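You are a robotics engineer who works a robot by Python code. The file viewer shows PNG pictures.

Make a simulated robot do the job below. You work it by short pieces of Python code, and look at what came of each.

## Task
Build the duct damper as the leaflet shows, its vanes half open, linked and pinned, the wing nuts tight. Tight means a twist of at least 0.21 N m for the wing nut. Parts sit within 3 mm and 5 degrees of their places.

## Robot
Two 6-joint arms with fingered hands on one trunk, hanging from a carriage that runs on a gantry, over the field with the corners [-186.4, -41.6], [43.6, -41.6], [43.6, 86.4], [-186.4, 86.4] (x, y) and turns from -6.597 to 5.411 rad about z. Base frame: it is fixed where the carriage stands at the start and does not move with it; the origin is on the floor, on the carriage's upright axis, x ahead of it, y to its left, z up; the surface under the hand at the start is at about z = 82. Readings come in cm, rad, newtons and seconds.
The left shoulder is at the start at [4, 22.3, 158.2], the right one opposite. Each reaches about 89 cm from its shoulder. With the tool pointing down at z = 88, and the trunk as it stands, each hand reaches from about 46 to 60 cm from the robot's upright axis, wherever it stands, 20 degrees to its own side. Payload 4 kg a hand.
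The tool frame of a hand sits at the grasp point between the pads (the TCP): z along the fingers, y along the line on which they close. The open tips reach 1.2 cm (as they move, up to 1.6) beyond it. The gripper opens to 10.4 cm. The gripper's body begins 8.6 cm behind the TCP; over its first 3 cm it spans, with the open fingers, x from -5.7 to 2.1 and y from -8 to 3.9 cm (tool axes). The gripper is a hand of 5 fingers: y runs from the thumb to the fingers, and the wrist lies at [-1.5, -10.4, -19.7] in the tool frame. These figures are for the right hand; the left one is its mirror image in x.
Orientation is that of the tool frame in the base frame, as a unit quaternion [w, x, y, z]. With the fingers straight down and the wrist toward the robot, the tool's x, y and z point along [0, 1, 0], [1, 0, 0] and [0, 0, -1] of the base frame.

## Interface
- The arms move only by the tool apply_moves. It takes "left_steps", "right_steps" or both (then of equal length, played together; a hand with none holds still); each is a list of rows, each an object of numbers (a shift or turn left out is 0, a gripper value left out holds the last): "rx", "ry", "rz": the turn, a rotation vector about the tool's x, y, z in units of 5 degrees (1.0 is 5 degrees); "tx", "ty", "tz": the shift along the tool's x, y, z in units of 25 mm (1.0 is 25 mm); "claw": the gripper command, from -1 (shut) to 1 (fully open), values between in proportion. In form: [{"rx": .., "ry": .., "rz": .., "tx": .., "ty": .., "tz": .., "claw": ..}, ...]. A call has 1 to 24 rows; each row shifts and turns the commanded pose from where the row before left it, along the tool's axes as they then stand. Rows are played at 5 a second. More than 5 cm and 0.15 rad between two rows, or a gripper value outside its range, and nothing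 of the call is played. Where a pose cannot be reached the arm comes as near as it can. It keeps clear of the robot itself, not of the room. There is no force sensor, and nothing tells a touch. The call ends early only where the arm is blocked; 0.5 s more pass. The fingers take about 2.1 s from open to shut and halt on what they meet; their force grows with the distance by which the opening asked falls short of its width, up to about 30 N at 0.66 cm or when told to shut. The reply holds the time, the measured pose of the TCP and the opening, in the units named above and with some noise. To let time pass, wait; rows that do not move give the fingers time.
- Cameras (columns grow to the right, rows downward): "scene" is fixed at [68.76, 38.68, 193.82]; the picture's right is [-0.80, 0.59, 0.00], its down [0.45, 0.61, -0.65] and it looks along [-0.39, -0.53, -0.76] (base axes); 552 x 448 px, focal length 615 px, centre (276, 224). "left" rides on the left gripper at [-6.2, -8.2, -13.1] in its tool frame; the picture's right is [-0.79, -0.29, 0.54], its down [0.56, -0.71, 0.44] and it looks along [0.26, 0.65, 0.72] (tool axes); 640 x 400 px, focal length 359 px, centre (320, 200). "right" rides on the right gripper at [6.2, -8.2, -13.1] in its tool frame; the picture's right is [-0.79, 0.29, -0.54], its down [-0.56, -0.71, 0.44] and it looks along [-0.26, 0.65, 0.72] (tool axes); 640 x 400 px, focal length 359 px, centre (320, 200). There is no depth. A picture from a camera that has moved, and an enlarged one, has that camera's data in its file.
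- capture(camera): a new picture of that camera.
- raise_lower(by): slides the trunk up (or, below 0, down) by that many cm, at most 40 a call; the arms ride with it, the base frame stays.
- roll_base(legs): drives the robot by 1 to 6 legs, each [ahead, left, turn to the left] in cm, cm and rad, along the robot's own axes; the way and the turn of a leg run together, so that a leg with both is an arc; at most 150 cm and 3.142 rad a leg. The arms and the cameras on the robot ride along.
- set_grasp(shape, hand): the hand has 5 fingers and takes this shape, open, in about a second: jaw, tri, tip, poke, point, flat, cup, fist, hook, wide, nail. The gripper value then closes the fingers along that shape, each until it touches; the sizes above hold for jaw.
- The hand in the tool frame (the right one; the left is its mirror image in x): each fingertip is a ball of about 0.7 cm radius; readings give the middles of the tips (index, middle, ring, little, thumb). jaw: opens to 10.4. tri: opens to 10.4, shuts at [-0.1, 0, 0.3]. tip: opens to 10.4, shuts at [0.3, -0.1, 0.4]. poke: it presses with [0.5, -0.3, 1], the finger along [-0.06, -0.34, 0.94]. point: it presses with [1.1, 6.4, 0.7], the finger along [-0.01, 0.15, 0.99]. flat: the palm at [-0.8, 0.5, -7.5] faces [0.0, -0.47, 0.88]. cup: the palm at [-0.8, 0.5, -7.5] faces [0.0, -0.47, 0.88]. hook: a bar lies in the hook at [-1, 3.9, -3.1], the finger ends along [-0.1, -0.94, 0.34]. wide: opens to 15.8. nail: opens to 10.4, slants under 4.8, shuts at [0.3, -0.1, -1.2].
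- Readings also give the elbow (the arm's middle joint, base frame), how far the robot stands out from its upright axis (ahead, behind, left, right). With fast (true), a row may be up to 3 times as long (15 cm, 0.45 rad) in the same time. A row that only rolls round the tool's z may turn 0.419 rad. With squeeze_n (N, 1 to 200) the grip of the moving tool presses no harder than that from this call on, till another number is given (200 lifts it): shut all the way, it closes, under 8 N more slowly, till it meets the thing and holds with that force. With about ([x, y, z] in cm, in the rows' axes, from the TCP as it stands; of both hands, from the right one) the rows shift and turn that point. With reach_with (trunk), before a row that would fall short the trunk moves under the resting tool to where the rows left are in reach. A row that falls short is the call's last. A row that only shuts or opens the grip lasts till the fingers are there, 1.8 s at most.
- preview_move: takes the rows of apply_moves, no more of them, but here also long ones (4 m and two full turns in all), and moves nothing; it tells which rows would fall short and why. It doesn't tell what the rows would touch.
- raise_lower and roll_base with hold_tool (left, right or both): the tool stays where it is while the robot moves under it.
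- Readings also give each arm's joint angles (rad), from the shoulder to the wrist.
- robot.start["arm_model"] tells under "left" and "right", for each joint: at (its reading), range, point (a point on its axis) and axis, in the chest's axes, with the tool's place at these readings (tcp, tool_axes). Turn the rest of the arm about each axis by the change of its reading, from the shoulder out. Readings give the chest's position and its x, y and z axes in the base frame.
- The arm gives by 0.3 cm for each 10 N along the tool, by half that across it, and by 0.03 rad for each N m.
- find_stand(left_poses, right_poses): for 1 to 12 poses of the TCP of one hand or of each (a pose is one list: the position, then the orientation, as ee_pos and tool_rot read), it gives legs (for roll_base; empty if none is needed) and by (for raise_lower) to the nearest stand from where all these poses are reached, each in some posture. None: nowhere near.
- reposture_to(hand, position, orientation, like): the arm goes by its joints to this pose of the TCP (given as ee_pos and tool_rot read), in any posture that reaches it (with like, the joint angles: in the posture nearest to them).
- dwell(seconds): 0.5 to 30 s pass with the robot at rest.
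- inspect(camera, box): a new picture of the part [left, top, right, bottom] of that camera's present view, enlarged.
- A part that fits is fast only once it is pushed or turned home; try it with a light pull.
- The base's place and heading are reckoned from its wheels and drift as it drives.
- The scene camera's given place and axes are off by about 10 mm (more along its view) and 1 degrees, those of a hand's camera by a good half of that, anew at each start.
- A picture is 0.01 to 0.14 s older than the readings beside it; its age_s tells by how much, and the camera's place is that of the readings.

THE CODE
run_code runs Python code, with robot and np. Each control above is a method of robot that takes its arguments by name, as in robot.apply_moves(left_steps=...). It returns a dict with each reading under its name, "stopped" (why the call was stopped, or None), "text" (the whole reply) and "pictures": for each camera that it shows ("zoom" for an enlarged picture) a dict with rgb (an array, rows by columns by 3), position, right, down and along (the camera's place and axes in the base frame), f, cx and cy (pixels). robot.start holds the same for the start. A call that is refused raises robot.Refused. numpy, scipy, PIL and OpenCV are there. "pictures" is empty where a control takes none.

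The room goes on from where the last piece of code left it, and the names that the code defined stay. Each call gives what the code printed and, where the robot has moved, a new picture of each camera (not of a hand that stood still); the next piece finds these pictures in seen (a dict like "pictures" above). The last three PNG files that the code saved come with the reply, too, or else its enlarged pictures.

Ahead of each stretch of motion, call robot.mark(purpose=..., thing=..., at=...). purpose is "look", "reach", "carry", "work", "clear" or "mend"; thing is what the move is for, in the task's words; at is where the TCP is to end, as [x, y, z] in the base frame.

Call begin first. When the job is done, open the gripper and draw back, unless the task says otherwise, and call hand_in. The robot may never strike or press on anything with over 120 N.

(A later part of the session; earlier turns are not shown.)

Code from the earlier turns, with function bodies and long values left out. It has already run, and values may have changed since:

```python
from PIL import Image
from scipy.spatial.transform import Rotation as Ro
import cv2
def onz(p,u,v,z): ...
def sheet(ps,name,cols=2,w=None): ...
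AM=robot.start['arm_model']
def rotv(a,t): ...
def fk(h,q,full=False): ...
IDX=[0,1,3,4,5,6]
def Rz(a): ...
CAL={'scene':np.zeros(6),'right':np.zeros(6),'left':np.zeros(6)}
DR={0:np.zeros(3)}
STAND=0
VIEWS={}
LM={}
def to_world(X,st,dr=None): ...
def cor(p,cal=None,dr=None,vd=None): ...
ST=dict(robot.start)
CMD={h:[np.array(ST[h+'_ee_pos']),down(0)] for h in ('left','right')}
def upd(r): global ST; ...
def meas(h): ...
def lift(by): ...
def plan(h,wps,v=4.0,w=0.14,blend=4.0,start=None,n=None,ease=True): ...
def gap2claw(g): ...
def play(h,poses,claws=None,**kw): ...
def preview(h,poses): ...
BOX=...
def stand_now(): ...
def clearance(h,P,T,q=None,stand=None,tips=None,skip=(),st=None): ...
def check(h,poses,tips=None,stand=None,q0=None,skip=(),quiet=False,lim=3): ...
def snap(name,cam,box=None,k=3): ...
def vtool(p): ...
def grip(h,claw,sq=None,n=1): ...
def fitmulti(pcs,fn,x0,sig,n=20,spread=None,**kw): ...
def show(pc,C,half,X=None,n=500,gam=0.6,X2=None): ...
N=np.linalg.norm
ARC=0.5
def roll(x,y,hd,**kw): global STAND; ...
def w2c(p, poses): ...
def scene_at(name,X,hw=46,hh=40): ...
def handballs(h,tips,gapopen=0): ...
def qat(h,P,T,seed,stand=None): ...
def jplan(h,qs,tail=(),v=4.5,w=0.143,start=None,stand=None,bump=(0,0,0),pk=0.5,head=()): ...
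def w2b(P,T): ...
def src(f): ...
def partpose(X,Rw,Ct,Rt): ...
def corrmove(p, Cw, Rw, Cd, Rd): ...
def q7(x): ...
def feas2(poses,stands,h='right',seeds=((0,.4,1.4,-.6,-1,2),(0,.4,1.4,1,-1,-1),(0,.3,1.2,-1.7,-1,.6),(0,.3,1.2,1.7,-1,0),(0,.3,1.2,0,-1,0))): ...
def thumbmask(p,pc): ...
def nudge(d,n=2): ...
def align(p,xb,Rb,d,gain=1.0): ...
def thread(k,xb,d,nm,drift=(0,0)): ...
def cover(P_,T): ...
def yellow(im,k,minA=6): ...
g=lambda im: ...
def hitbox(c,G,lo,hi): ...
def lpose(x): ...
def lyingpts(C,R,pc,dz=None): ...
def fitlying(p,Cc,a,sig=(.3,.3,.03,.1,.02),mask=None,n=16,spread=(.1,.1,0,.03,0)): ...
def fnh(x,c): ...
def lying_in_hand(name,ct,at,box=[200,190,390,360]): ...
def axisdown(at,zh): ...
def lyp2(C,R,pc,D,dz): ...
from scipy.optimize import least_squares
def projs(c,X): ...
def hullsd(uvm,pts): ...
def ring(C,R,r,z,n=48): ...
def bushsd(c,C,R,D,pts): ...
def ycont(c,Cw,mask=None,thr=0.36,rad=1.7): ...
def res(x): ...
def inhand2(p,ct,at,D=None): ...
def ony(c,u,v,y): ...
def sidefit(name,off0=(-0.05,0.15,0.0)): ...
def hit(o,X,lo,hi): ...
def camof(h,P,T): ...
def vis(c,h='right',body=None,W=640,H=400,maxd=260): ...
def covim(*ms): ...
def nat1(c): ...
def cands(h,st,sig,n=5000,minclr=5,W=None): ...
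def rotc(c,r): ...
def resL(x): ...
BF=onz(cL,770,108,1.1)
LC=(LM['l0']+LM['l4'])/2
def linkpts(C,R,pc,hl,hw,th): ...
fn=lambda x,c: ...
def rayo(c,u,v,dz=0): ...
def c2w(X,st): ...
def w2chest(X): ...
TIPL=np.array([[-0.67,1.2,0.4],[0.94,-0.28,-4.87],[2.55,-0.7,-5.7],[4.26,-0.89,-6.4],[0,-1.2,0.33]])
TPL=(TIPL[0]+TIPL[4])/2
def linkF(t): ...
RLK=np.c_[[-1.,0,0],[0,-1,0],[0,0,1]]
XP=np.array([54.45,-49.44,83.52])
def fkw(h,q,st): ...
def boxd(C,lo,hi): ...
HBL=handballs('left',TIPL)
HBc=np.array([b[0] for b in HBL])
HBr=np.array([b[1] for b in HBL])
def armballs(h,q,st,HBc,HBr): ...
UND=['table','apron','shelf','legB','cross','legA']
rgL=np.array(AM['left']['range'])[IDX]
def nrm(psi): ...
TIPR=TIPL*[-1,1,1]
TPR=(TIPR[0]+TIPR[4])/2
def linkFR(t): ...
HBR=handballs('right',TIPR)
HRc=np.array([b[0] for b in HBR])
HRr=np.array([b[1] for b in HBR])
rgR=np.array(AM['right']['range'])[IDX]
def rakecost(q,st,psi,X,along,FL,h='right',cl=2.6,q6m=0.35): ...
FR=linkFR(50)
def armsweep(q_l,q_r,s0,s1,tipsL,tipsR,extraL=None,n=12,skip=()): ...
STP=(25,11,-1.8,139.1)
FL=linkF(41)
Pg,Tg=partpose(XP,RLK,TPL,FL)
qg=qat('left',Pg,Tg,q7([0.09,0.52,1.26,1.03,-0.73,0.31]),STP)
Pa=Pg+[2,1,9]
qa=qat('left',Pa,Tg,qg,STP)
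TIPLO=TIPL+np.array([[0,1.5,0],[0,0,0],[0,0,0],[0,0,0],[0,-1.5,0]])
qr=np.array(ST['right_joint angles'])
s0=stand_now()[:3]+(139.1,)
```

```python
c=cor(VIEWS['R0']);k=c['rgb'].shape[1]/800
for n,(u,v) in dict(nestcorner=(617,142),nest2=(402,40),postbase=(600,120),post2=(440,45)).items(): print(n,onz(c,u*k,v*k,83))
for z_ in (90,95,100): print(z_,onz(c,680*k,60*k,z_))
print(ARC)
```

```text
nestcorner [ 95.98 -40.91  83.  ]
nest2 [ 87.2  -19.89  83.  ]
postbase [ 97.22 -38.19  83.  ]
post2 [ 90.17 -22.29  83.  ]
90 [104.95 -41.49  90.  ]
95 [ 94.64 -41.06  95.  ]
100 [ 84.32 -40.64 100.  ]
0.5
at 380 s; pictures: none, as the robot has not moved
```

```python
robot.mark(purpose='mend',thing='link, to rake out the fallen brass bush',at=[round(float(a),1) for a in Pg])
lift(40);upd(robot.set_grasp(shape='tip',hand='left'));print(stand_now(),ST['left_fingertips'])
Pa=Pg+[0,1,12];qa=qat('left',Pa,Tg,qg,STP);pl=jplan('left',[np.array(ST['left_joint angles']),qa]);check('left',pl);t=preview('left',pl);print(t[:80])
if t.startswith('every'):
    play('left',pl,[gap2claw(4.5)]*len(pl));print(ST['left_joint angles'],qa,ST['left_fingertips'])
    print(armsweep(np.array(ST['left_joint angles']),np.array(ST['right_joint angles']),stand_now(),STP,ST['left_fingertips'],ST['right_fingertips']))
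```

```text
(6.84, 23.84, np.float64(-0.1976897409392782), 139.01) [[-1.11, 5.66, 0.25], [0.97, -0.45, -4.23], [2.61, -0.7, -5.28], [4.2, -1.0, -5.68], [-0.01, -5.88, 0.19]]
rows 21 ikerr 0.01 maxdq 0.05 qend [-0.04  0.75  0.    1.68  1.01 -0.85  0.72] min|q6| 0.85 margin 0.64(j2) []
every row is in reach
left fingertips at the last pose, as now bent (base frame)
[-0.038, 0.744, 0.0, 1.676, 1.012, -0.841, 0.716] [-0.04  0.75  0.    1.68  1.01 -0.85  0.72] [[-0.87, 2.85, 0.4], [1.05, -0.3, -4.75], [2.56, -0.75, -5.5], [4.16, -1.02, -6.2], [0.05, -3.09, 0.3]]
[(5.6, 'kit', 'left', 'palm', np.float64(0.7)), (6.0, 'kit', 'left', 'f3', np.float64(0.6)), (7.6, 'kit', 'left', 'wrist', np.float64(0.8))]
at 391 s; pictures: scene, right, left
```

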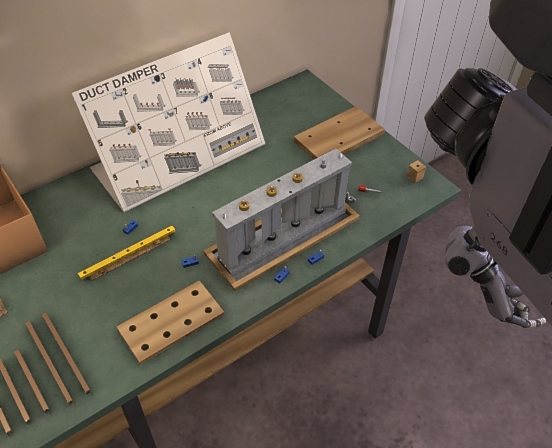

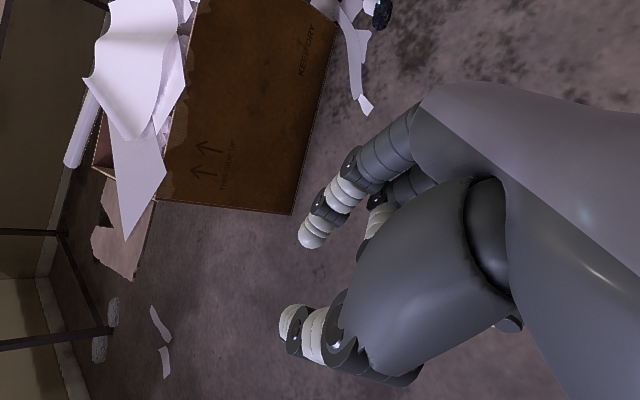

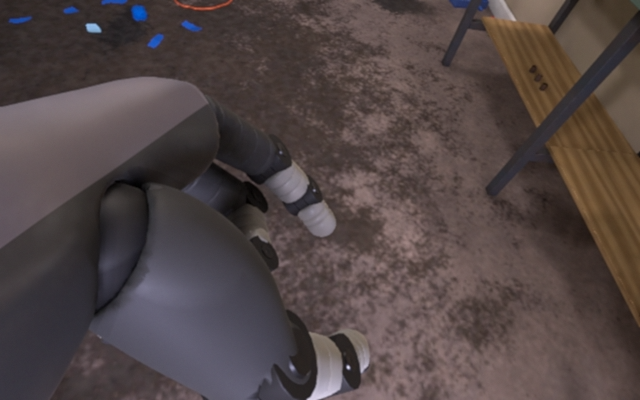

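```python
roll(*STP[:3]);print(meas('left')[0],CMD['left'][0],DR[STAND])
pL=snap('L127','left',[0,0,640,400],3);sv=scene_at('S127',XP+[0,0,7],70,60)
Image.fromarray(g(pL['rgb'])).save('a.png');Image.fromarray(g(sv['rgb'])).save('b.png')
```

```text
stand 7 [ 25.03  10.94  -1.79 139.1 ] [24.76, 11.15, -1.793]
[ 55.32 -48.08  95.39] [ 55.45 -48.16  95.49] [-0.13  0.14  0.  ]
at 396 s; pictures: scene, right, left, a.png, b.png
```

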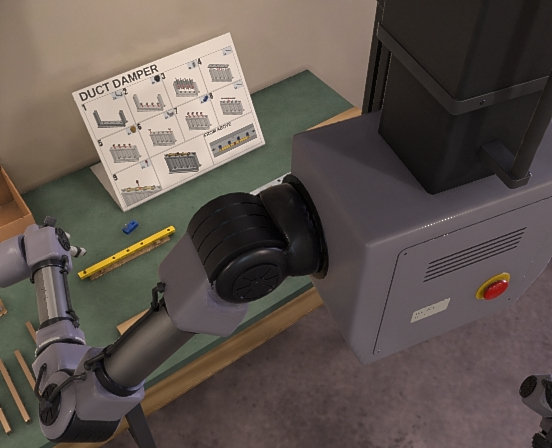

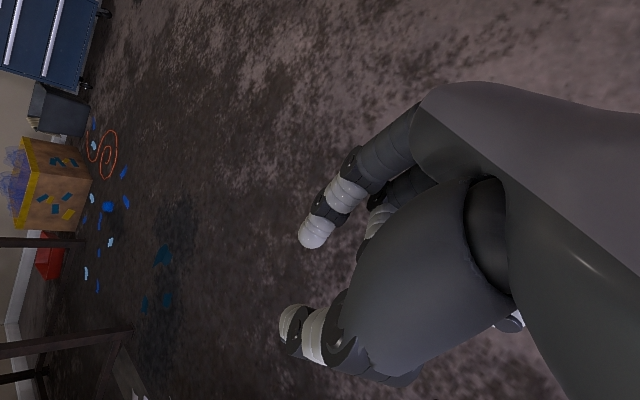

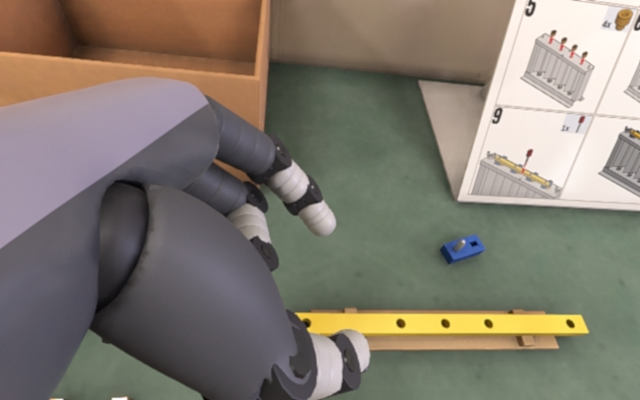

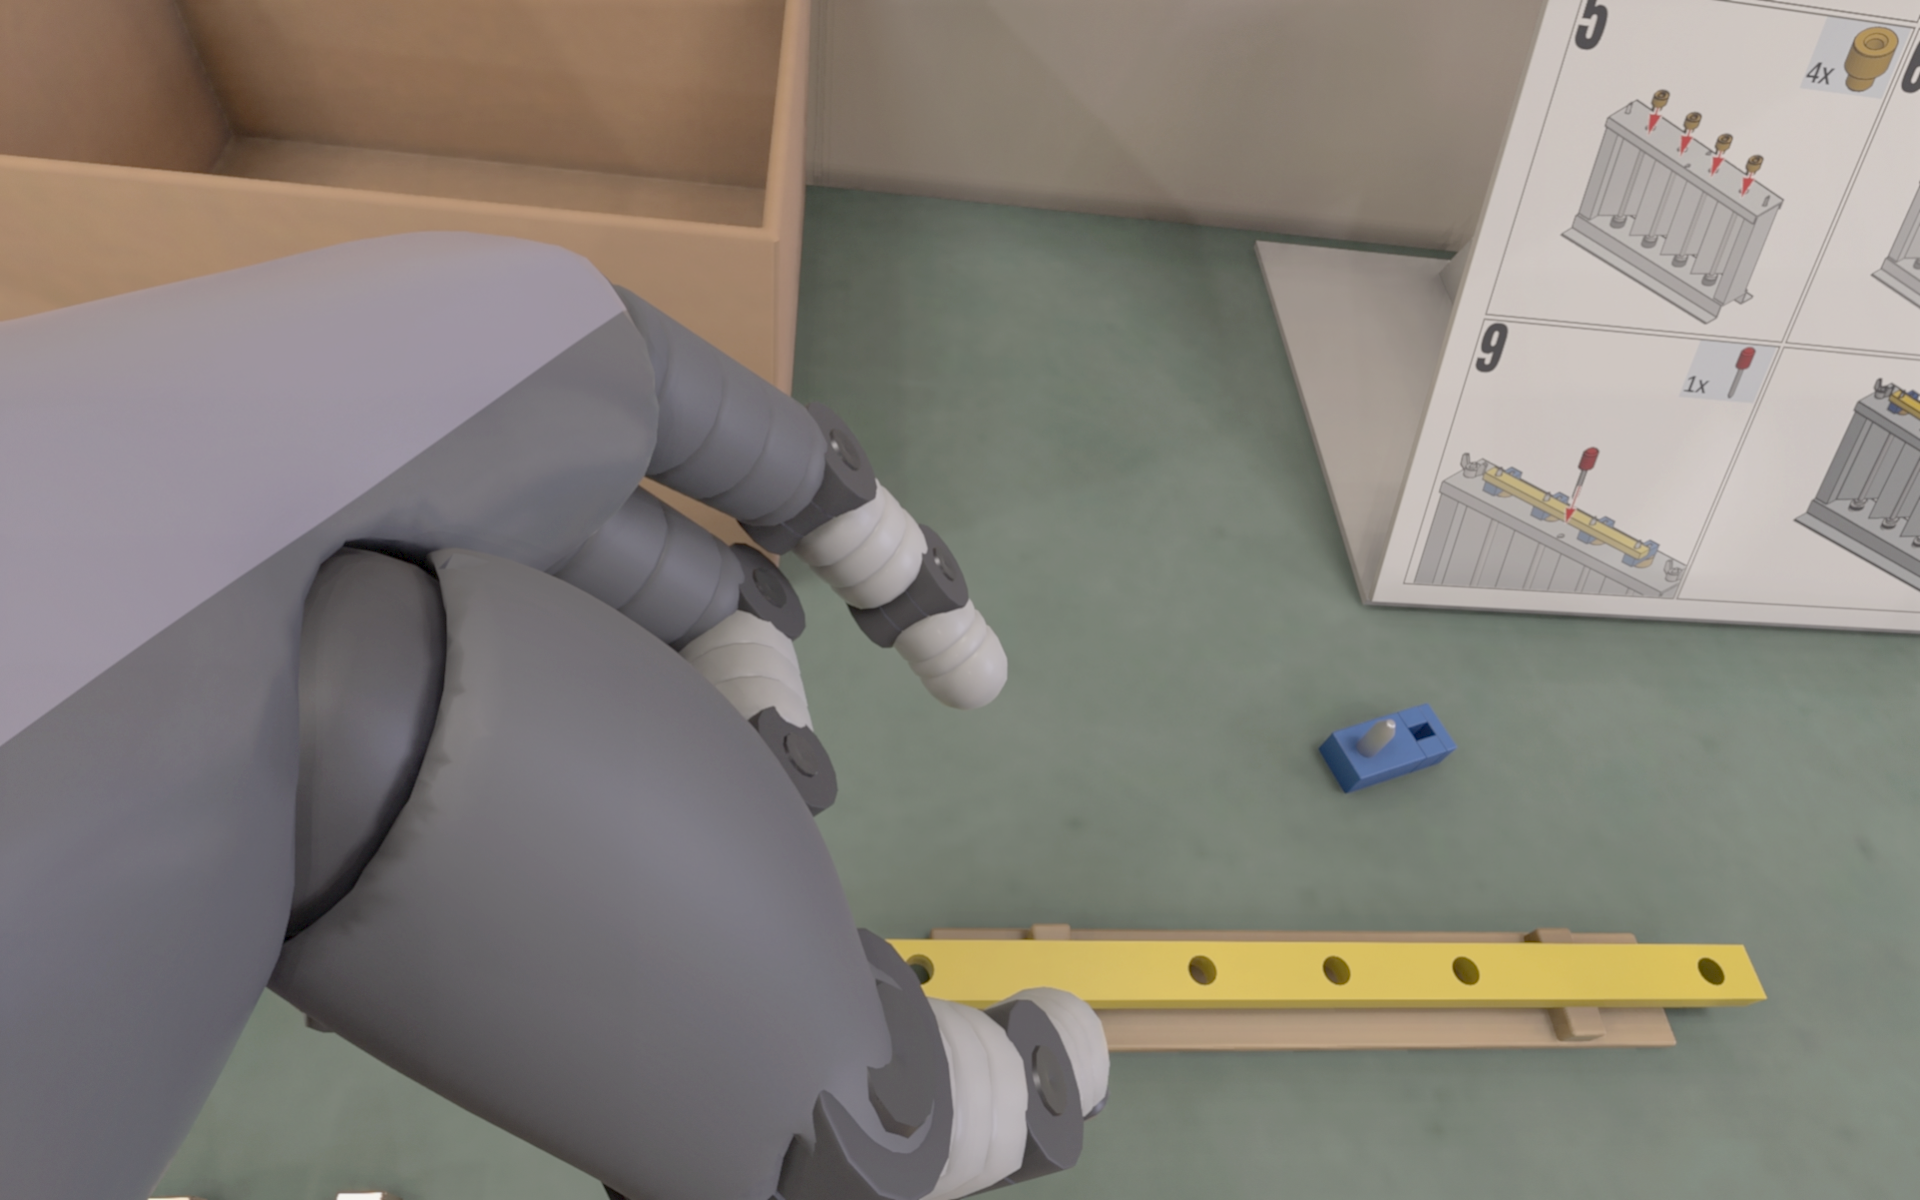

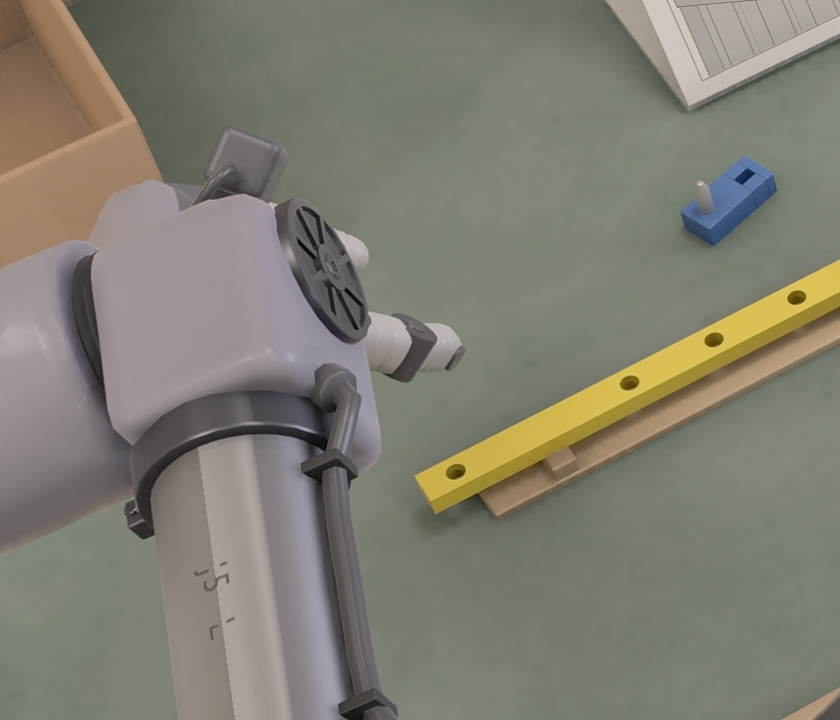

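```python
def ballpts(c,X,r=0.7,n=24):
    d=X-c['position'];d/=N(d);e1=np.cross(d,[0,0,1.]);e1/=N(e1);e2=np.cross(d,e1);a=np.linspace(0,2*np.pi,n,endpoint=False);return X+r*(np.outer(np.cos(a),e1)+np.outer(np.sin(a),e2))
def tipsw(p): 
    P,Tt=vtool(p);return P+p['tips']@Tt.T
tw=tipsw(pL);sp=cor(sv);pc=cor(pL)
X=np.r_[ballpts(sp,tw[0]),ballpts(sp,tw[4])]
fn=lambda x,c:linkpts(LC+x[:3],Rz(x[3]),c,11.82,0.71,0.8)
x,q,sd=fitmulti([pc],fn,np.zeros(4),[1,1,1,.03],n=40,spread=[.4,.4,.4,.01],gmin=0.008,masks=[thumbmask(pL,pc)],ws=(20,12,8,4,3));print(q,x,sd)
sheet([show(sp,(tw[0]+tw[4])/2,4,X,600),show(pc,(tw[0]+tw[4])/2,5,np.r_[ballpts(pc,tw[0]),ballpts(pc,tw[4])],600,X2=fn(x,pc)[0])],'a.png');print(tw[[0,4]])
```

```text
0.7991071428571429 [-0.09  0.72  0.91 -0.01] [0.03 0.01 0.04 0.  ]
[[ 55.06 -50.82  95.29]
 [ 54.44 -44.85  95.68]]
at 396 s; pictures: a.png
```

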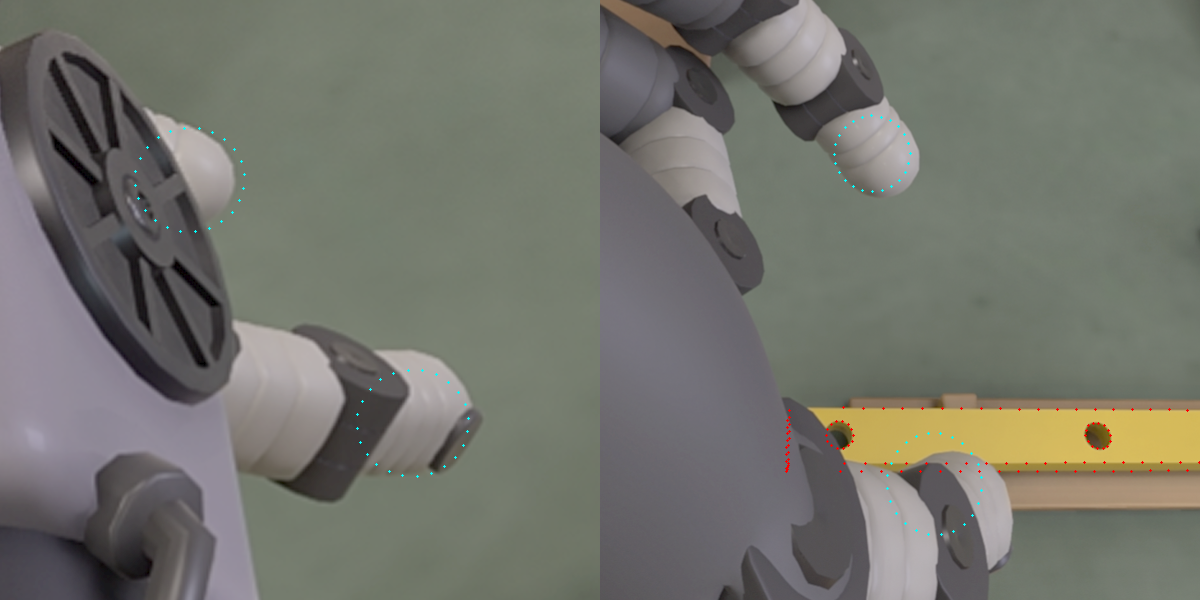

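```python
OBL={'L127':dict(pts=[(LM['l1'],1202,969),(LM['l2'],1336,970),(LM['l3'],1465,970),(LM['l4'],1711,971),(LM['l0'],918,968),(np.array([32.31,-50.15,83.91]),1743,945),(np.array([32.31,-48.73,83.91]),1765,998)])}
def rayw(c,u,v): d=c['along']+(u-c['cx'])/c['f']*c['right']+(v-c['cy'])/c['f']*c['down'];return d/N(d)
def resC(x):
    c=cor(pL,cal=x[:6]);o=np.r_[x[6:8],0];r=[]
    for X,u,v in OBL['L127']['pts']: r+=list((projs(c,X+o)[0]-[u,v])/1.5)
    r+=list((projs(c,np.array([38.8,-62.4,82.05])+o)[0]-[1366,603])/8)
    r+=[(onz(c,u,v,82)[1]-o[1]+83.8)/0.6 for u,v in ((808,187),(1440,249))]+[(onz(c,808,187,82)[1]-onz(c,1440,249,82)[1])/0.15]
    r+=[np.cross(rayw(c,783,245),rayw(c,778,555))[2]/N(np.cross(rayw(c,783,245),rayw(c,778,555)))/0.01]
    r+=list((projs(c,tw[0])[0]-[963,665])/4)+list((projs(c,tw[4])[0]-[1052,1046])/6)
    return np.r_[r,x[:3]/0.5,x[3:6]/0.011,x[6:8]/0.15]
r_=least_squares(resC,np.zeros(8));print(r_.x.round(3).tolist(),np.degrees(r_.x[3:6]),r_.fun.round(1),CAL['right'])
CAL['left']=r_.x[:6];DR[STAND][:2]-=r_.x[6:8];pc=cor(pL);P,Tt=vtool(pL)
o=Tt.T@(pc['position']-P)
for n,(u,v),xp in (('PIPm',(765,585),0.3),('DIPm',(800,755),0.3),('PIPi',(843,440),-1.8),('DIPi',(942,560),-1.6)):
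    d=Tt.T@rayw(pc,u,v);print(n,o+d*(xp-o[0])/d[0])
print(pL['tips'])
```

```text
[-0.101, 0.214, 0.973, 0.01, -0.006, -0.003, 0.014, -0.032] [ 0.58 -0.35 -0.15] [-0.3  0.2 -0.4 -0.2 -0.4  0.2 -0.6  0.   0.9  0.5 -0.8 -0.6  1.4  0.1  0.1  0.1  0.5  0.4  0.4  0.7  1.3 -0.6 -1.6  0.4 -0.2  0.4  1.9  0.9 -0.5 -0.2  0.1
 -0.2] [ 0.34 -0.02  0.54 -0.   -0.    0.01]
PIPm [ 0.3   3.35 -3.03]
DIPm [ 0.3   0.23 -3.15]
PIPi [-1.8   4.32 -3.47]
DIPi [-1.6   3.72 -0.96]
[[-0.87  2.85  0.4 ]
 [ 1.05 -0.3  -4.75]
 [ 2.56 -0.75 -5.5 ]
 [ 4.16 -1.02 -6.2 ]
 [ 0.05 -3.09  0.3 ]]
at 396 s; pictures: none, as the robot has not moved
```

```python
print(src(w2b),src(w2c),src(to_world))
def cmdfor(p,Pd,Td):
    # command that takes the tool from view p's pose to world pose (Pd,Td)
    P,Tt=vtool(p);return corrmove(p,P,Tt,Pd,Td)
FL=linkF(45);Pg,Tg=partpose(XP,RLK,TPL,FL)
ps=plan('left',[cmdfor(pL,Pg+[0,0,1.6],Tg)],v=3.2);check('left',ps,skip=('link','apron'))
play('left',ps,[gap2claw(3.0)]*len(ps))
def linkview(name):
    p=snap(name,'left',[200,120,640,400],4);pc=cor(p);tw=tipsw(p)
    fn=lambda x,c:linkpts(LC+x[:3],Rz(x[3]),c,11.82,0.71,0.8)
    x,q,sd=fitmulti([pc],fn,np.zeros(4),[.4,.4,.2,.02],n=24,spread=[.15,.15,.1,.004],gmin=0.008,masks=[thumbmask(p,pc)],ws=(20,12,8,4,3));print('q %.2f'%q,x,np.degrees(x[3]),sd)
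    sv=scene_at(name+'s',XP+[0,0,1],46,38);sp=cor(sv);print('tips rel pinch place',tw[[0,4]]-XP-x[:3],p['tips'][[0,4]].tolist())
    sheet([show(sp,XP+[0,0,1],4,np.r_[ballpts(sp,tw[0]-x[:3]),ballpts(sp,tw[4]-x[:3])],600),show(pc,XP+[-1.5,0,0.5],4.5,np.r_[ballpts(pc,tw[0]),ballpts(pc,tw[4])],600,X2=fn(x,pc)[0])],'a.png');return p,x
pL,x=linkview('L128')
```

```text
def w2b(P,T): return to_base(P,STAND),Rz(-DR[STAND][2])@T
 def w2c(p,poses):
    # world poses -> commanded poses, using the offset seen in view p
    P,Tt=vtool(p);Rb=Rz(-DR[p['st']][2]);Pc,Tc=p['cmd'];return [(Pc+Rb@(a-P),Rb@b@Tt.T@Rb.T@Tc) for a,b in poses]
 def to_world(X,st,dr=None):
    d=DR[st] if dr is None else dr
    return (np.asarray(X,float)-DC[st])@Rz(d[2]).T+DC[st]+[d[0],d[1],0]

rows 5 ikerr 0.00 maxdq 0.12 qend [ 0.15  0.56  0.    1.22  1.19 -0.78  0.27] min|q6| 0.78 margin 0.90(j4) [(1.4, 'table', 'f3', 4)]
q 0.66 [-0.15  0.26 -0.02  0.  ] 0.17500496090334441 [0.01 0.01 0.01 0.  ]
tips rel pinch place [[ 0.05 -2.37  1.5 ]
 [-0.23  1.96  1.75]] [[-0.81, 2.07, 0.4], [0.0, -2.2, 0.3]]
at 397 s; pictures: scene, left, a.png
```

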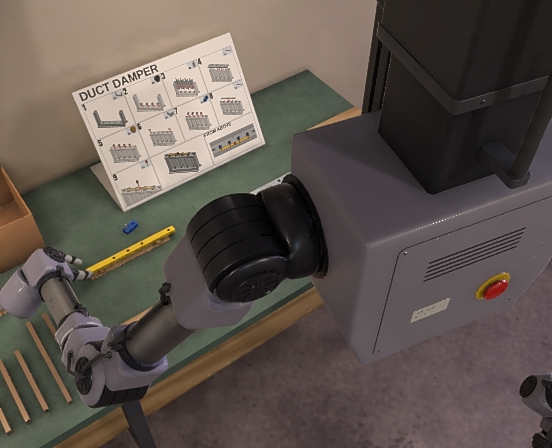

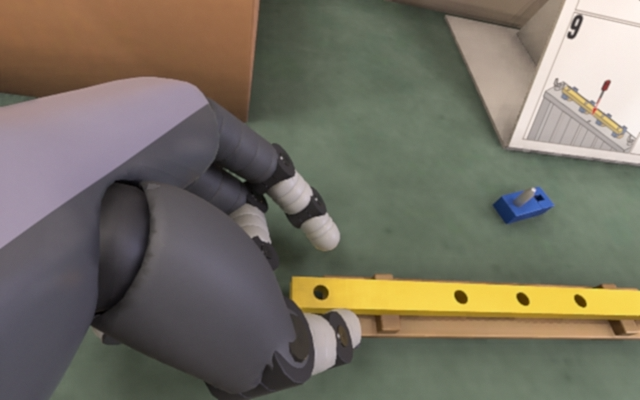

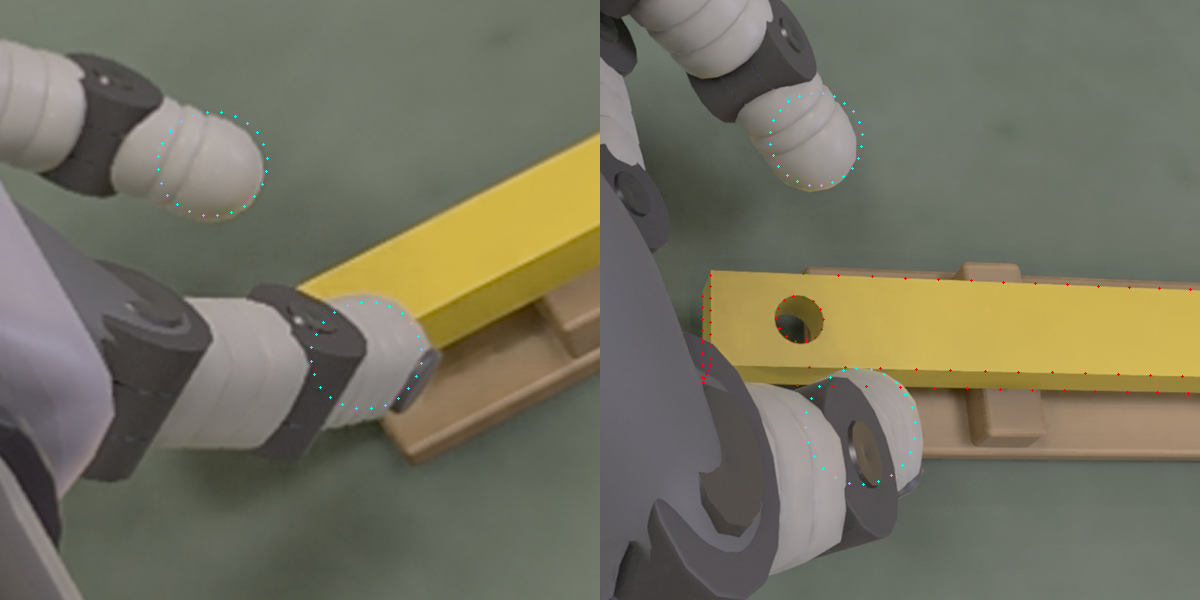

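```python
TIPL[0]=[-0.74,1.2,0.4];TIPL[4]=[0,-1.2,0.32];TPL=(TIPL[0]+TIPL[4])/2;FL=linkF(45)
Pg,Tg=partpose(XP+x[:3],RLK,TPL,FL);c1=cmdfor(pL,Pg,Tg);ps=plan('left',[c1],n=3)
play('left',ps);pL,x=linkview('L129');P,Tt=vtool(pL);print('closed tips rel',P+TIPL[[0,4]]@Tt.T-XP-x[:3])
```

```text
q 0.67 [0.15 0.3  0.   0.  ] 0.24399492997750274 [0.01 0.01 0.01 0.  ]
tips rel pinch place [[ 0.24 -2.21 -0.08]
 [-0.13  2.18  0.28]] [[-0.81, 2.07, 0.4], [-0.04, -2.28, 0.25]]
closed tips rel [[ 0.09 -1.36  0.03]
 [ 0.09  1.16  0.01]]
at 398 s; pictures: scene, left, a.png
```

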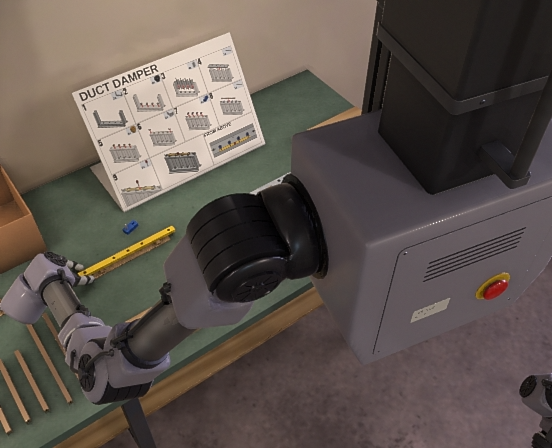

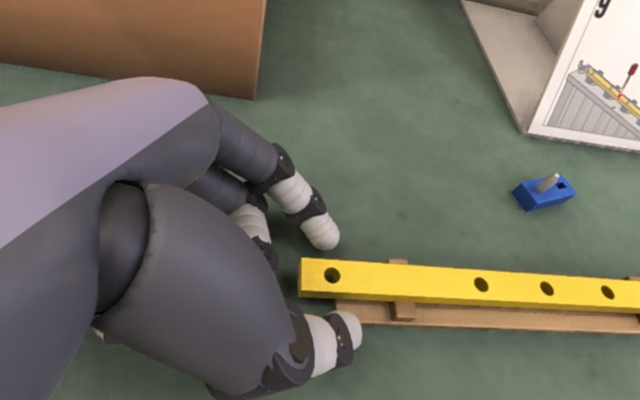

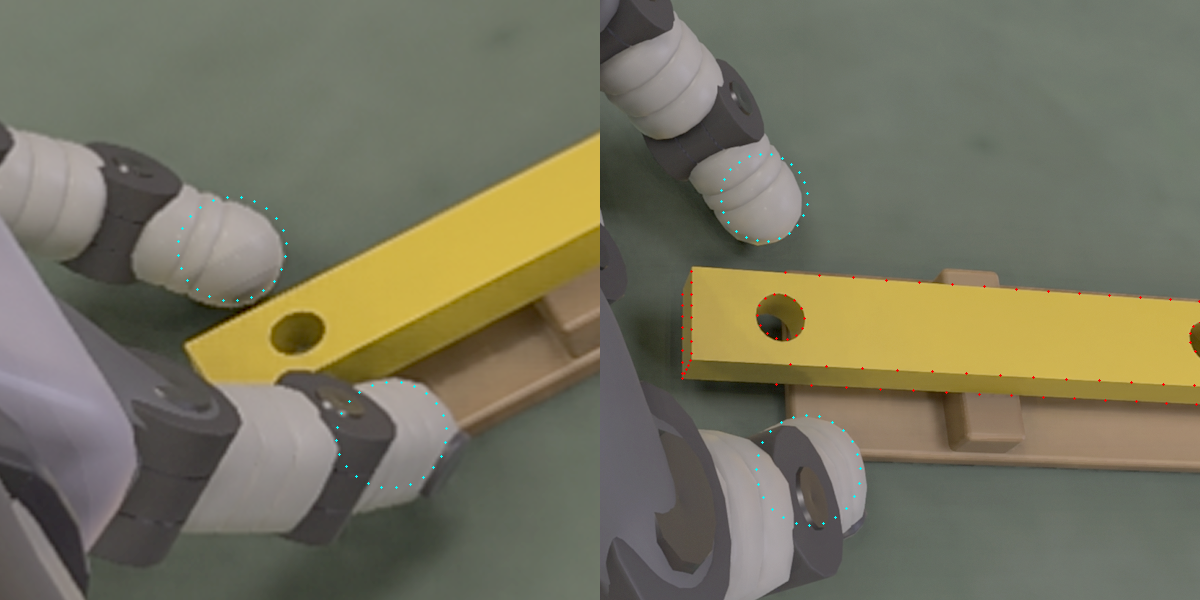

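```python
grip('left',-1,18,n=2);print(ST['left_finger_gap'],ST['left_fingertips']);pL,x=linkview('L130')
```

```text
0.88 [[-0.66, 1.0, 0.4], [1.01, -0.29, -5.39], [2.6, -0.71, -6.28], [4.18, -1.04, -6.64], [0.19, -1.1, 0.31]]
q 0.29 [ 0.24  0.14 -0.14 -0.02] -1.0618853767300531 [0.01 0.01 0.02 0.  ]
tips rel pinch place [[ 0.   -1.01  0.2 ]
 [ 0.15  1.24  0.07]] [[-0.66, 1.0, 0.4], [0.19, -1.1, 0.31]]
at 400 s; pictures: scene, left, a.png
```

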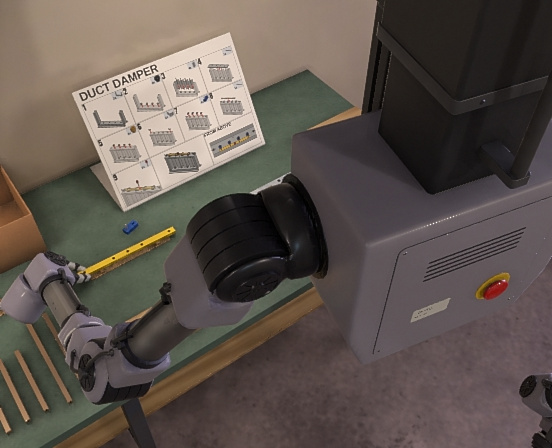

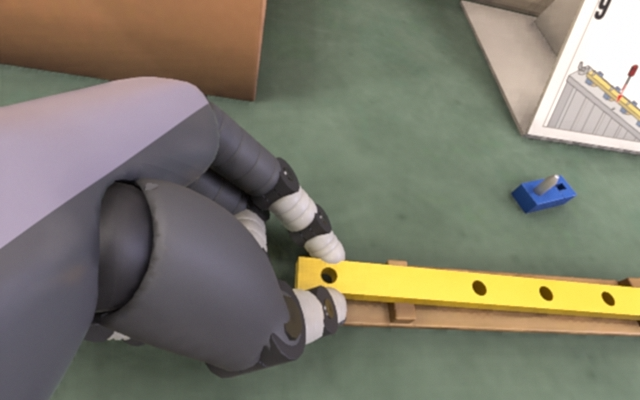

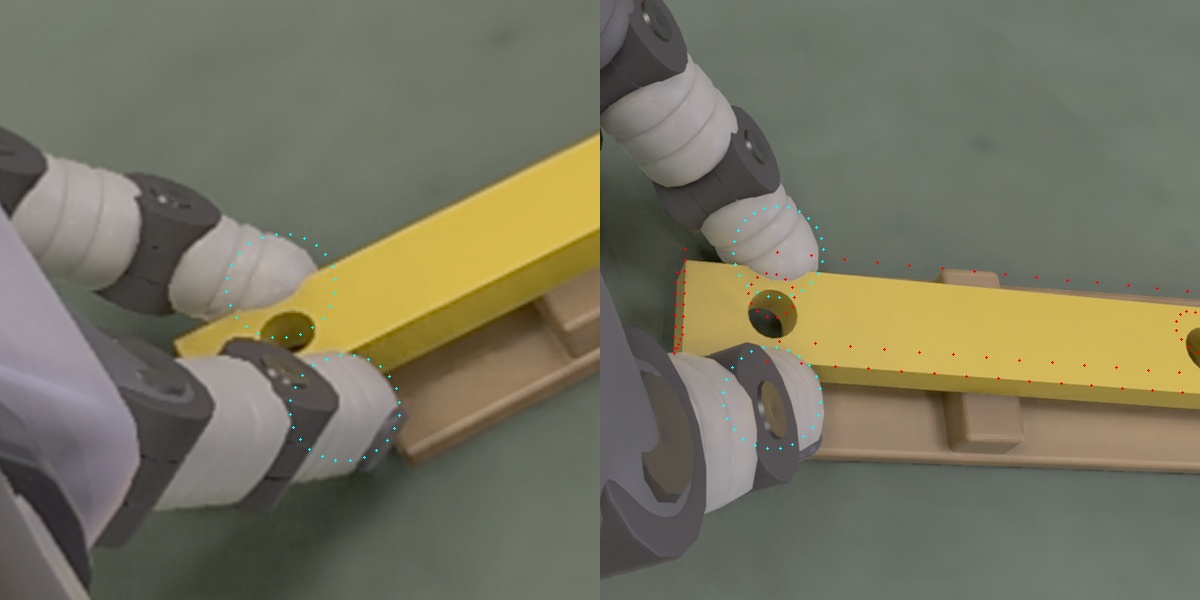

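```python
P0,T0=CMD['left'];play('left',plan('left',[(P0+[0,0,3],T0)],n=4))
def linkhand(name,Ct=None,Ft=None,extra=()):
    # link pose in the left tool frame: Ct = pinched point on its axis, Ft = [along, pinch axis, top normal]
    Ct=TPL if Ct is None else Ct;Ft=FL if Ft is None else Ft
    p=snap(name,'left',[200,120,640,400],4);pc=cor(p);P,Tt=vtool(p)
    def pose(x):
        R=Tt@Ft@Ro.from_rotvec(x[3:]).as_matrix();return P+Tt@(Ct+Ft@x[:3]),R
    def fn(x,c):
        o,R=pose(x);return linkpts(o+R@[10.4,0,0.4],R,c,11.82,0.71,0.8)
    x,q,sd=fitmulti([pc]+list(extra),fn,np.zeros(6),[.3,.15,.15,.1,.1,.06],n=50,spread=[.1,.05,.05,.03,.03,.02],gmin=0.008,masks=[thumbmask(p,pc)]+[None]*len(extra),ws=(30,16,8,4,3))
    o,R=pose(x);print('q %.2f'%q,x[:3],np.degrees(x[3:]),'tip',o+R@[22.2,0,0],'gap',ST['left_finger_gap'],p['tips'][[0,4]].tolist())
    im=g(pc['rgb']).copy()
    for u,v in projs(pc,fn(x,pc)[0]): cv2.circle(im,(int(round(u)),int(round(v))),2,(255,0,0),-1)
    Image.fromarray(cv2.resize(im,None,fx=0.6,fy=0.6,interpolation=cv2.INTER_AREA)).save('a.png');return p,Tt.T@(o-P),Tt.T@R
pL,CL,FL2=linkhand('L131');sv=scene_at('S131',LC+[0,0,2],62,40);Image.fromarray(g(sv['rgb'])).save('b.png')
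```

```text
q 0.13 [-0.03 -0.13 -0.11] [ 2.13  3.72 -2.1 ] tip [ 32.34 -48.19  85.04] gap 0.86 [[-0.7, 1.05, 0.45], [0.07, -1.14, 0.31]]
at 401 s; pictures: scene, left, a.png, b.png
```

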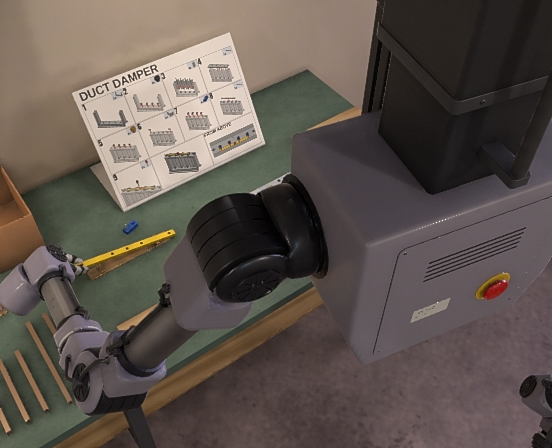

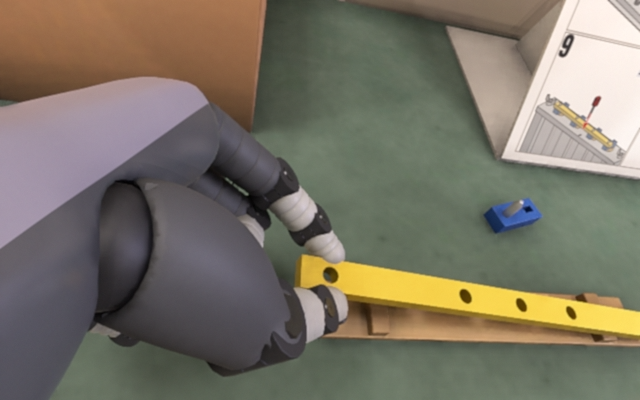

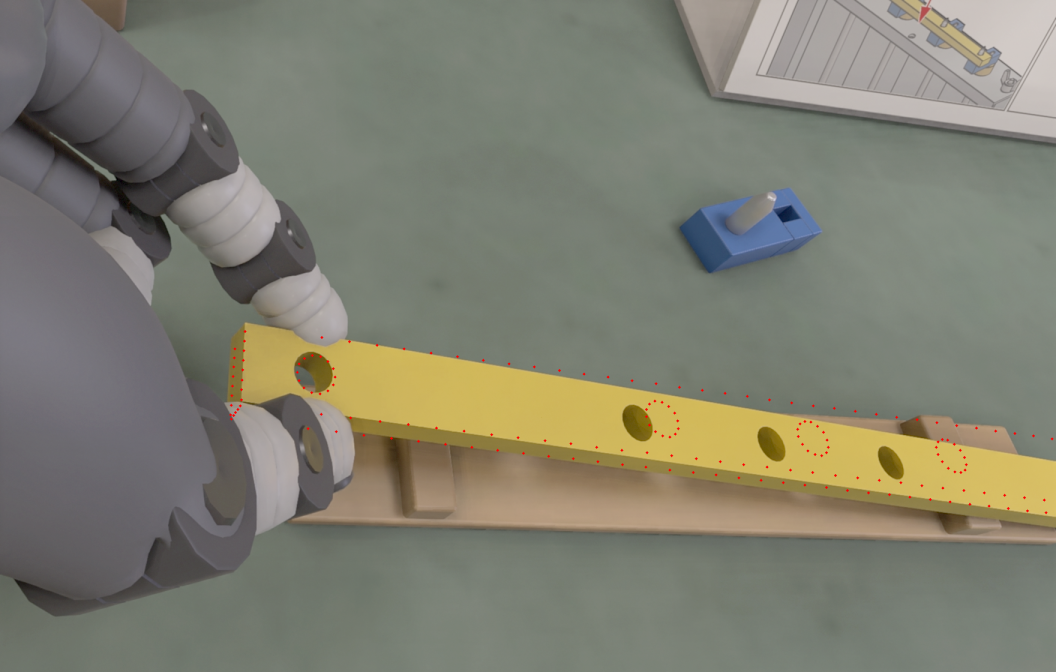

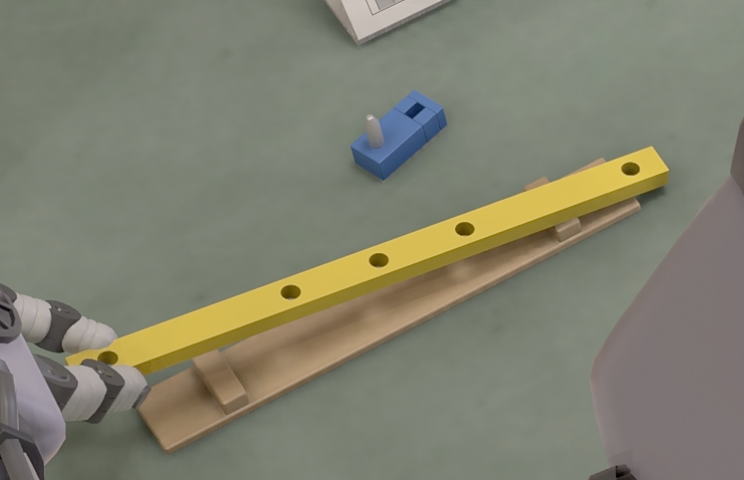

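```python
YP=TIPL[0]-TIPL[4];YP/=N(YP);LLEN=22.2
HBL=handballs('left',ST['left_fingertips']);HBc=np.array([b[0] for b in HBL]);HBr=np.array([b[1] for b in HBL])
def restlink(P,T):
    # direction of the link when its tip lies on the floor (on the index side of the swing plane)
    o=P+T@TPL;y=T@YP;dn=np.array([0,0,-1.])+y*y[2];k=N(dn);dn/=k;hz=np.cross(dn,y)
    s=np.clip((o[2]-0.55)/LLEN/k,-1,1);return o,dn*s+hz*np.sqrt(1-s*s),y
print(restlink(Pg-[0,0,80],Tg))
def rk(q,st,psi,X,along,cl=2.6,q6m=0.4,zmax=1.5,rollmax=0.45):
    P,T,C,r=armballs('left',q,st,HBc,HBr);o,a,y=restlink(P,T)
    dm=np.array([(boxd(C,*BOX[k])-r).min() for k in UND]);fl=(C[:,2]-r).min();pt=o+a*along
    return np.r_[(pt-X)[:2],max(pt[2]-zmax,0)*5,(np.degrees((np.arctan2(a[1],a[0])-psi+np.pi)%(2*np.pi)-np.pi))/3,np.maximum(cl-dm,0)*2,max(1.0-fl,0)*4,max(0.42-q[3],0)*10,max(q6m+q[5],0)*10,max(0.05-q[1],0)*10,max(abs(y[2])-rollmax,0)*20],dm,fl,o,o+a*LLEN,y[2],np.degrees(np.arctan2(*((T.T@a)@linkF(0)[:,[2,0]]*[-1,1])))
for hd in (-1.9,-2.2,-2.5):
  for psi in (-118,-130):
    best=None;ps_=np.radians(psi);X=np.r_[BF[:2],1.3]-nrm(ps_)*2.6
    for sd_ in ((0.4,0.1,0.45,0,-0.5,1),(0.2,0.2,0.5,1,-0.5,1),(0.1,0.2,0.5,0,-0.5,2),(0.2,0.3,0.5,2,-0.5,0)):
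        f=lambda x:np.r_[rk(q7(x[:6]),(x[6],x[7],hd,83.0),ps_,X,x[8])[0],(x[8]-14)*0.15]
        r_=least_squares(f,np.r_[sd_,12,6,17],bounds=(np.r_[rgL[:,0]+.1,-20,0,10],np.r_[rgL[:,1]-.1,43,30,23]),max_nfev=80)
        if best is None or r_.cost<best.cost: best=r_
    x=best.x;o=rk(q7(x[:6]),(x[6],x[7],hd,83.0),ps_,X,x[8]);print(hd,psi,'cost %.2f'%best.cost,x,'clr',o[1][:3],'fl %.1f'%o[2],o[3],o[4],'roll %.2f t %.0f'%o[5:])
```

```text
(array([ 54.3 , -49.18,   3.5 ]), array([-0.99,  0.  , -0.13]), array([-0., -1., -0.]))
-1.9 -118 cost 0.73 [ 0.08  0.26  0.47  0.24 -0.37  1.74 -4.75  3.27 21.59] clr [ 2.82 11.22  2.53] fl 1.2 [ 29.28 -38.97   2.5 ] [ 19.05 -58.58   0.55] roll -0.44 t 30
-1.9 -130 cost 0.85 [ 0.01  0.42  0.4   2.76 -0.36 -0.32 -0.33  3.04 22.  ] clr [ 2.58 11.13  2.55] fl 3.4 [ 32.43 -42.44   7.67] [ 18.94 -58.56   0.55] roll -0.46 t 85
-2.2 -118 cost 0.50 [ 0.    0.2   0.55 -0.07 -0.38  2.36  9.93  9.32 20.3 ] clr [ 3.82 12.65  2.52] fl 1.2 [ 28.75 -40.14   2.43] [ 18.47 -59.73   0.55] roll -0.45 t 34
-2.2 -130 cost 1.44 [-0.01  0.17  0.58 -0.12 -0.32  2.25 18.25  8.04 22.39] clr [ 2.68 11.85  2.37] fl 1.3 [ 32.98 -40.81   2.57] [ 19.16 -58.06   0.55] roll -0.45 t 37
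-2.5 -118 cost 0.86 [-0.04  0.37  0.43  0.37 -0.38  2.22 10.38 16.63 22.29] clr [ 5.81 13.97  2.5 ] fl 1.3 [ 29.55 -38.32   2.59] [ 19.37 -57.93   0.55] roll -0.45 t 29
-2.5 -130 cost 4.80 [-0.03  0.37  0.4   0.84 -0.16  1.72 15.53 13.67 20.81] clr [ 2.99 11.04  2.26] fl 1.5 [ 32.23 -41.67   2.83] [ 18.3  -58.81   0.55] roll -0.51 t 43
at 401 s; pictures: none, as the robot has not moved
```

```python
rng=np.random.default_rng(1);RES={}
for hd in (-1.85,-2.1,-2.4,-2.8,-3.2,-3.6):
    best=None;ps_=np.radians(-118);X=np.r_[BF[:2],1.3]-nrm(ps_)*2.3
    for i in range(7):
        sd_=np.r_[rng.uniform(-.3,.3),.25,.45,rng.uniform(-2,2),-.4,rng.uniform(-2.5,2.5)]
        f=lambda x:np.r_[rk(q7(x[:6]),(x[6],x[7],hd,82.9),ps_,X,x[8],cl=2.3,q6m=0.22,zmax=1.3,rollmax=0.5)[0],(x[8]-14)*0.15]
        r_=least_squares(f,np.r_[sd_,30+22*np.sin(hd),10,17],bounds=(np.r_[rgL[:,0]+.1,-20,0,10],np.r_[rgL[:,1]-.1,43,30,23]),max_nfev=70)
        if best is None or r_.cost<best.cost: best=r_
    x=best.x;RES[hd]=x;o=rk(q7(x[:6]),(x[6],x[7],hd,82.9),ps_,X,x[8]);print(hd,'cost %.2f'%best.cost,x,'clr',o[1][:3],'fl %.1f'%o[2],o[3],o[4],'roll %.2f t %.0f'%o[5:])
```

```text
-1.85 cost 0.13 [ 0.16  0.14  0.41  0.15 -0.22  1.9   1.54  2.51 16.96] clr [ 2.8  10.97  2.22] fl 1.5 [ 26.96 -43.02   2.9 ] [ 16.65 -62.54   0.55] roll -0.50 t 44
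-2.1 cost 0.17 [ 0.07  0.29  0.42  0.5  -0.22  1.82 -0.1   6.73 17.87] clr [ 2.29 10.43  2.26] fl 1.5 [ 27.39 -42.3    2.8 ] [ 17.06 -61.82   0.55] roll -0.50 t 42
-2.4 cost 0.23 [-0.01  0.28  0.45  0.07 -0.23  2.53 12.19 12.71 17.97] clr [ 3.9  12.28  2.19] fl 1.5 [ 27.39 -42.05   2.86] [ 17.13 -61.6    0.55] roll -0.50 t 41
-2.8 cost 0.24 [-0.2   0.26  0.41 -1.44 -0.36 -1.57 26.73 13.86 18.52] clr [ 2.29 11.01  2.29] fl 1.8 [ 27.57 -41.99   5.14] [ 17.41 -61.19   0.55] roll -0.50 t 69
-3.2 cost 0.16 [-0.21  0.25  0.42 -0.43 -0.75 -2.69 30.56 13.76 17.64] clr [ 2.3  10.59  2.25] fl 3.5 [ 27.26 -42.72   4.27] [ 16.98 -62.04   0.55] roll 0.00 t 42
-3.6 cost 0.05 [-0.38  0.27  0.42  0.06 -0.54 -2.68 37.51 11.19 16.01] clr [ 2.29 10.07  2.28] fl 2.3 [ 26.55 -44.     3.23] [ 16.22 -63.46   0.55] roll -0.16 t 37
at 401 s; pictures: none, as the robot has not moved
```

```python
pL=snap('L132','left',[200,120,640,400],2);P,Tt=vtool(pL);o=P+Tt@TPL;print(o,Tt@YP)
tipw=np.array([32.45,-48.35,82.4]);wps=[]
yax=Tt@YP
for a_,rot in ((25,3),(45,10),(65,18),(82,25)):
    d=o-tipw;d[2]=0;d/=N(d);oo=tipw+22.2*(d*np.cos(np.radians(a_))+[0,0,np.sin(np.radians(a_))]);Tn=rotv(yax,np.radians(rot))@Tt;wps.append((oo-Tn@TPL,Tn))
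print(Tn[:,2],Tt[:,2])
wps.append((wps[-1][0]+[0,0,4.5],Tn))
ps=plan('left',w2c(pL,wps),v=2.6);check('left',ps,skip=('link',));print(preview('left',ps)[:200],np.array([a for a,b in ps]).round(1).tolist())
```

```text
[ 54.45 -49.15  86.59] [-0. -1.  0.]
[-0.34 -0.04 -0.94] [-0.71 -0.03 -0.71]
rows 14 ikerr 0.00 maxdq 0.14 qend [ 0.39 -0.08  0.    1.95 -0.12 -1.69  0.6 ] min|q6| 0.81 margin 0.32(j2) []
every row is in reach
left fingertips at the last pose, as now bent (base frame): [[35.8, -49.7, 108.8], [39.0, -47.7, 114.3], [40.7, -47.0, 114.4], [42.2, -46.3, 114.3], [35.8, -47.4, 108.8]] [[54.7, -49.4, 87.9], [53.8, -49.4, 90.2], [52.7, -49.3, 92.4], [51.4, -49.3, 94.5], [50.0, -49.2, 96.5], [48.3, -49.2, 98.4], [46.4, -49.1, 99.9], [44.3, -49.0, 101.4], [42.2, -48.9, 102.6], [39.9, -48.9, 103.5], [37.6, -48.8, 104.3], [36.3, -48.7, 106.4], [36.2, -48.7, 108.2], [36.2, -48.7, 109.1]]
at 401 s; pictures: scene, 2078_zoom.png, 2079_zoom.png, 2080_zoom.png
```

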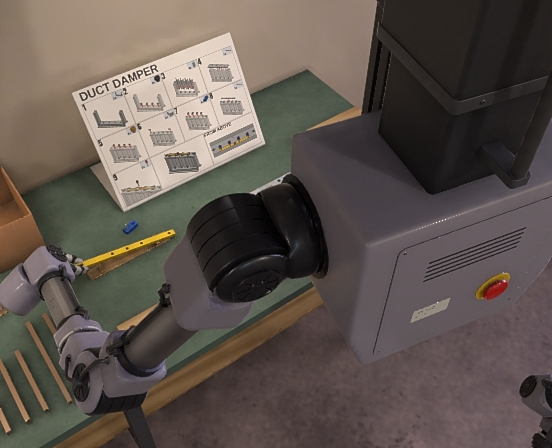

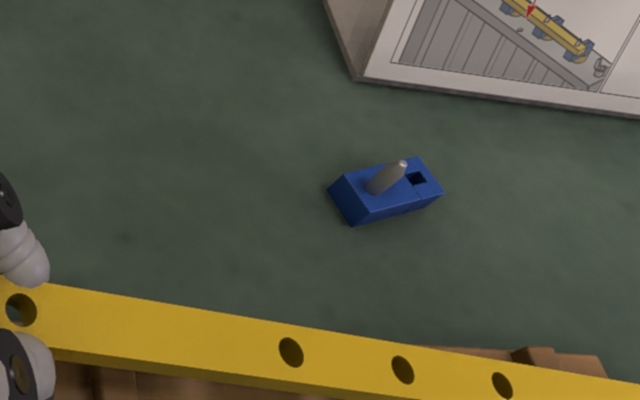

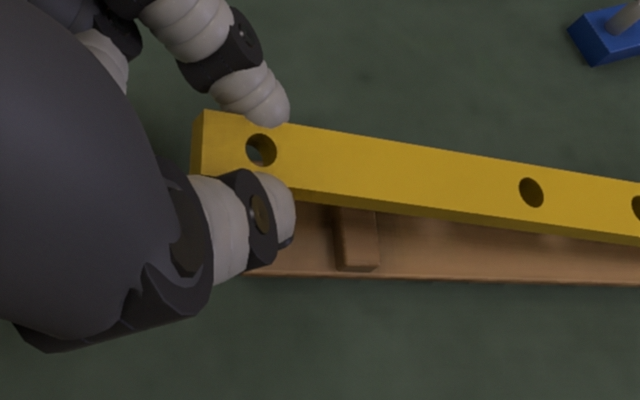

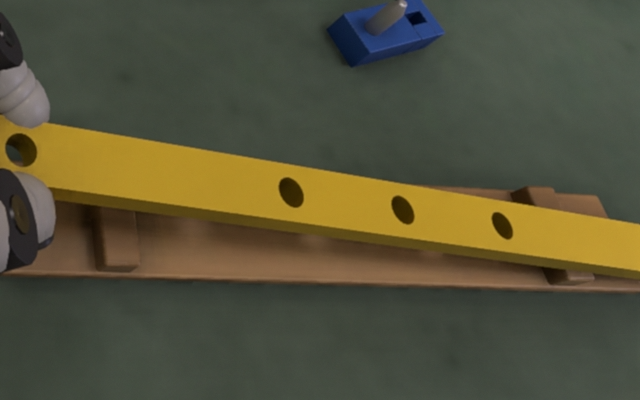

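```python
play('left',ps[:6],squeeze_n=24);print(ST['left_finger_gap'],ST['left_fingertips'])
pL=snap('L133','left',[200,150,480,400],4);sv=scene_at('S133',[44,-49,91],70,60);sheet([g(pL['rgb']),g(sv['rgb'])],'a.png',w=1600)
```

```text
0.72 [[-0.7, 1.05, 0.45], [1.02, -0.19, -5.87], [2.68, -0.44, -6.49], [4.26, -0.72, -7.11], [0.06, -0.93, 0.3]]
at 403 s; pictures: scene, left, a.png
```

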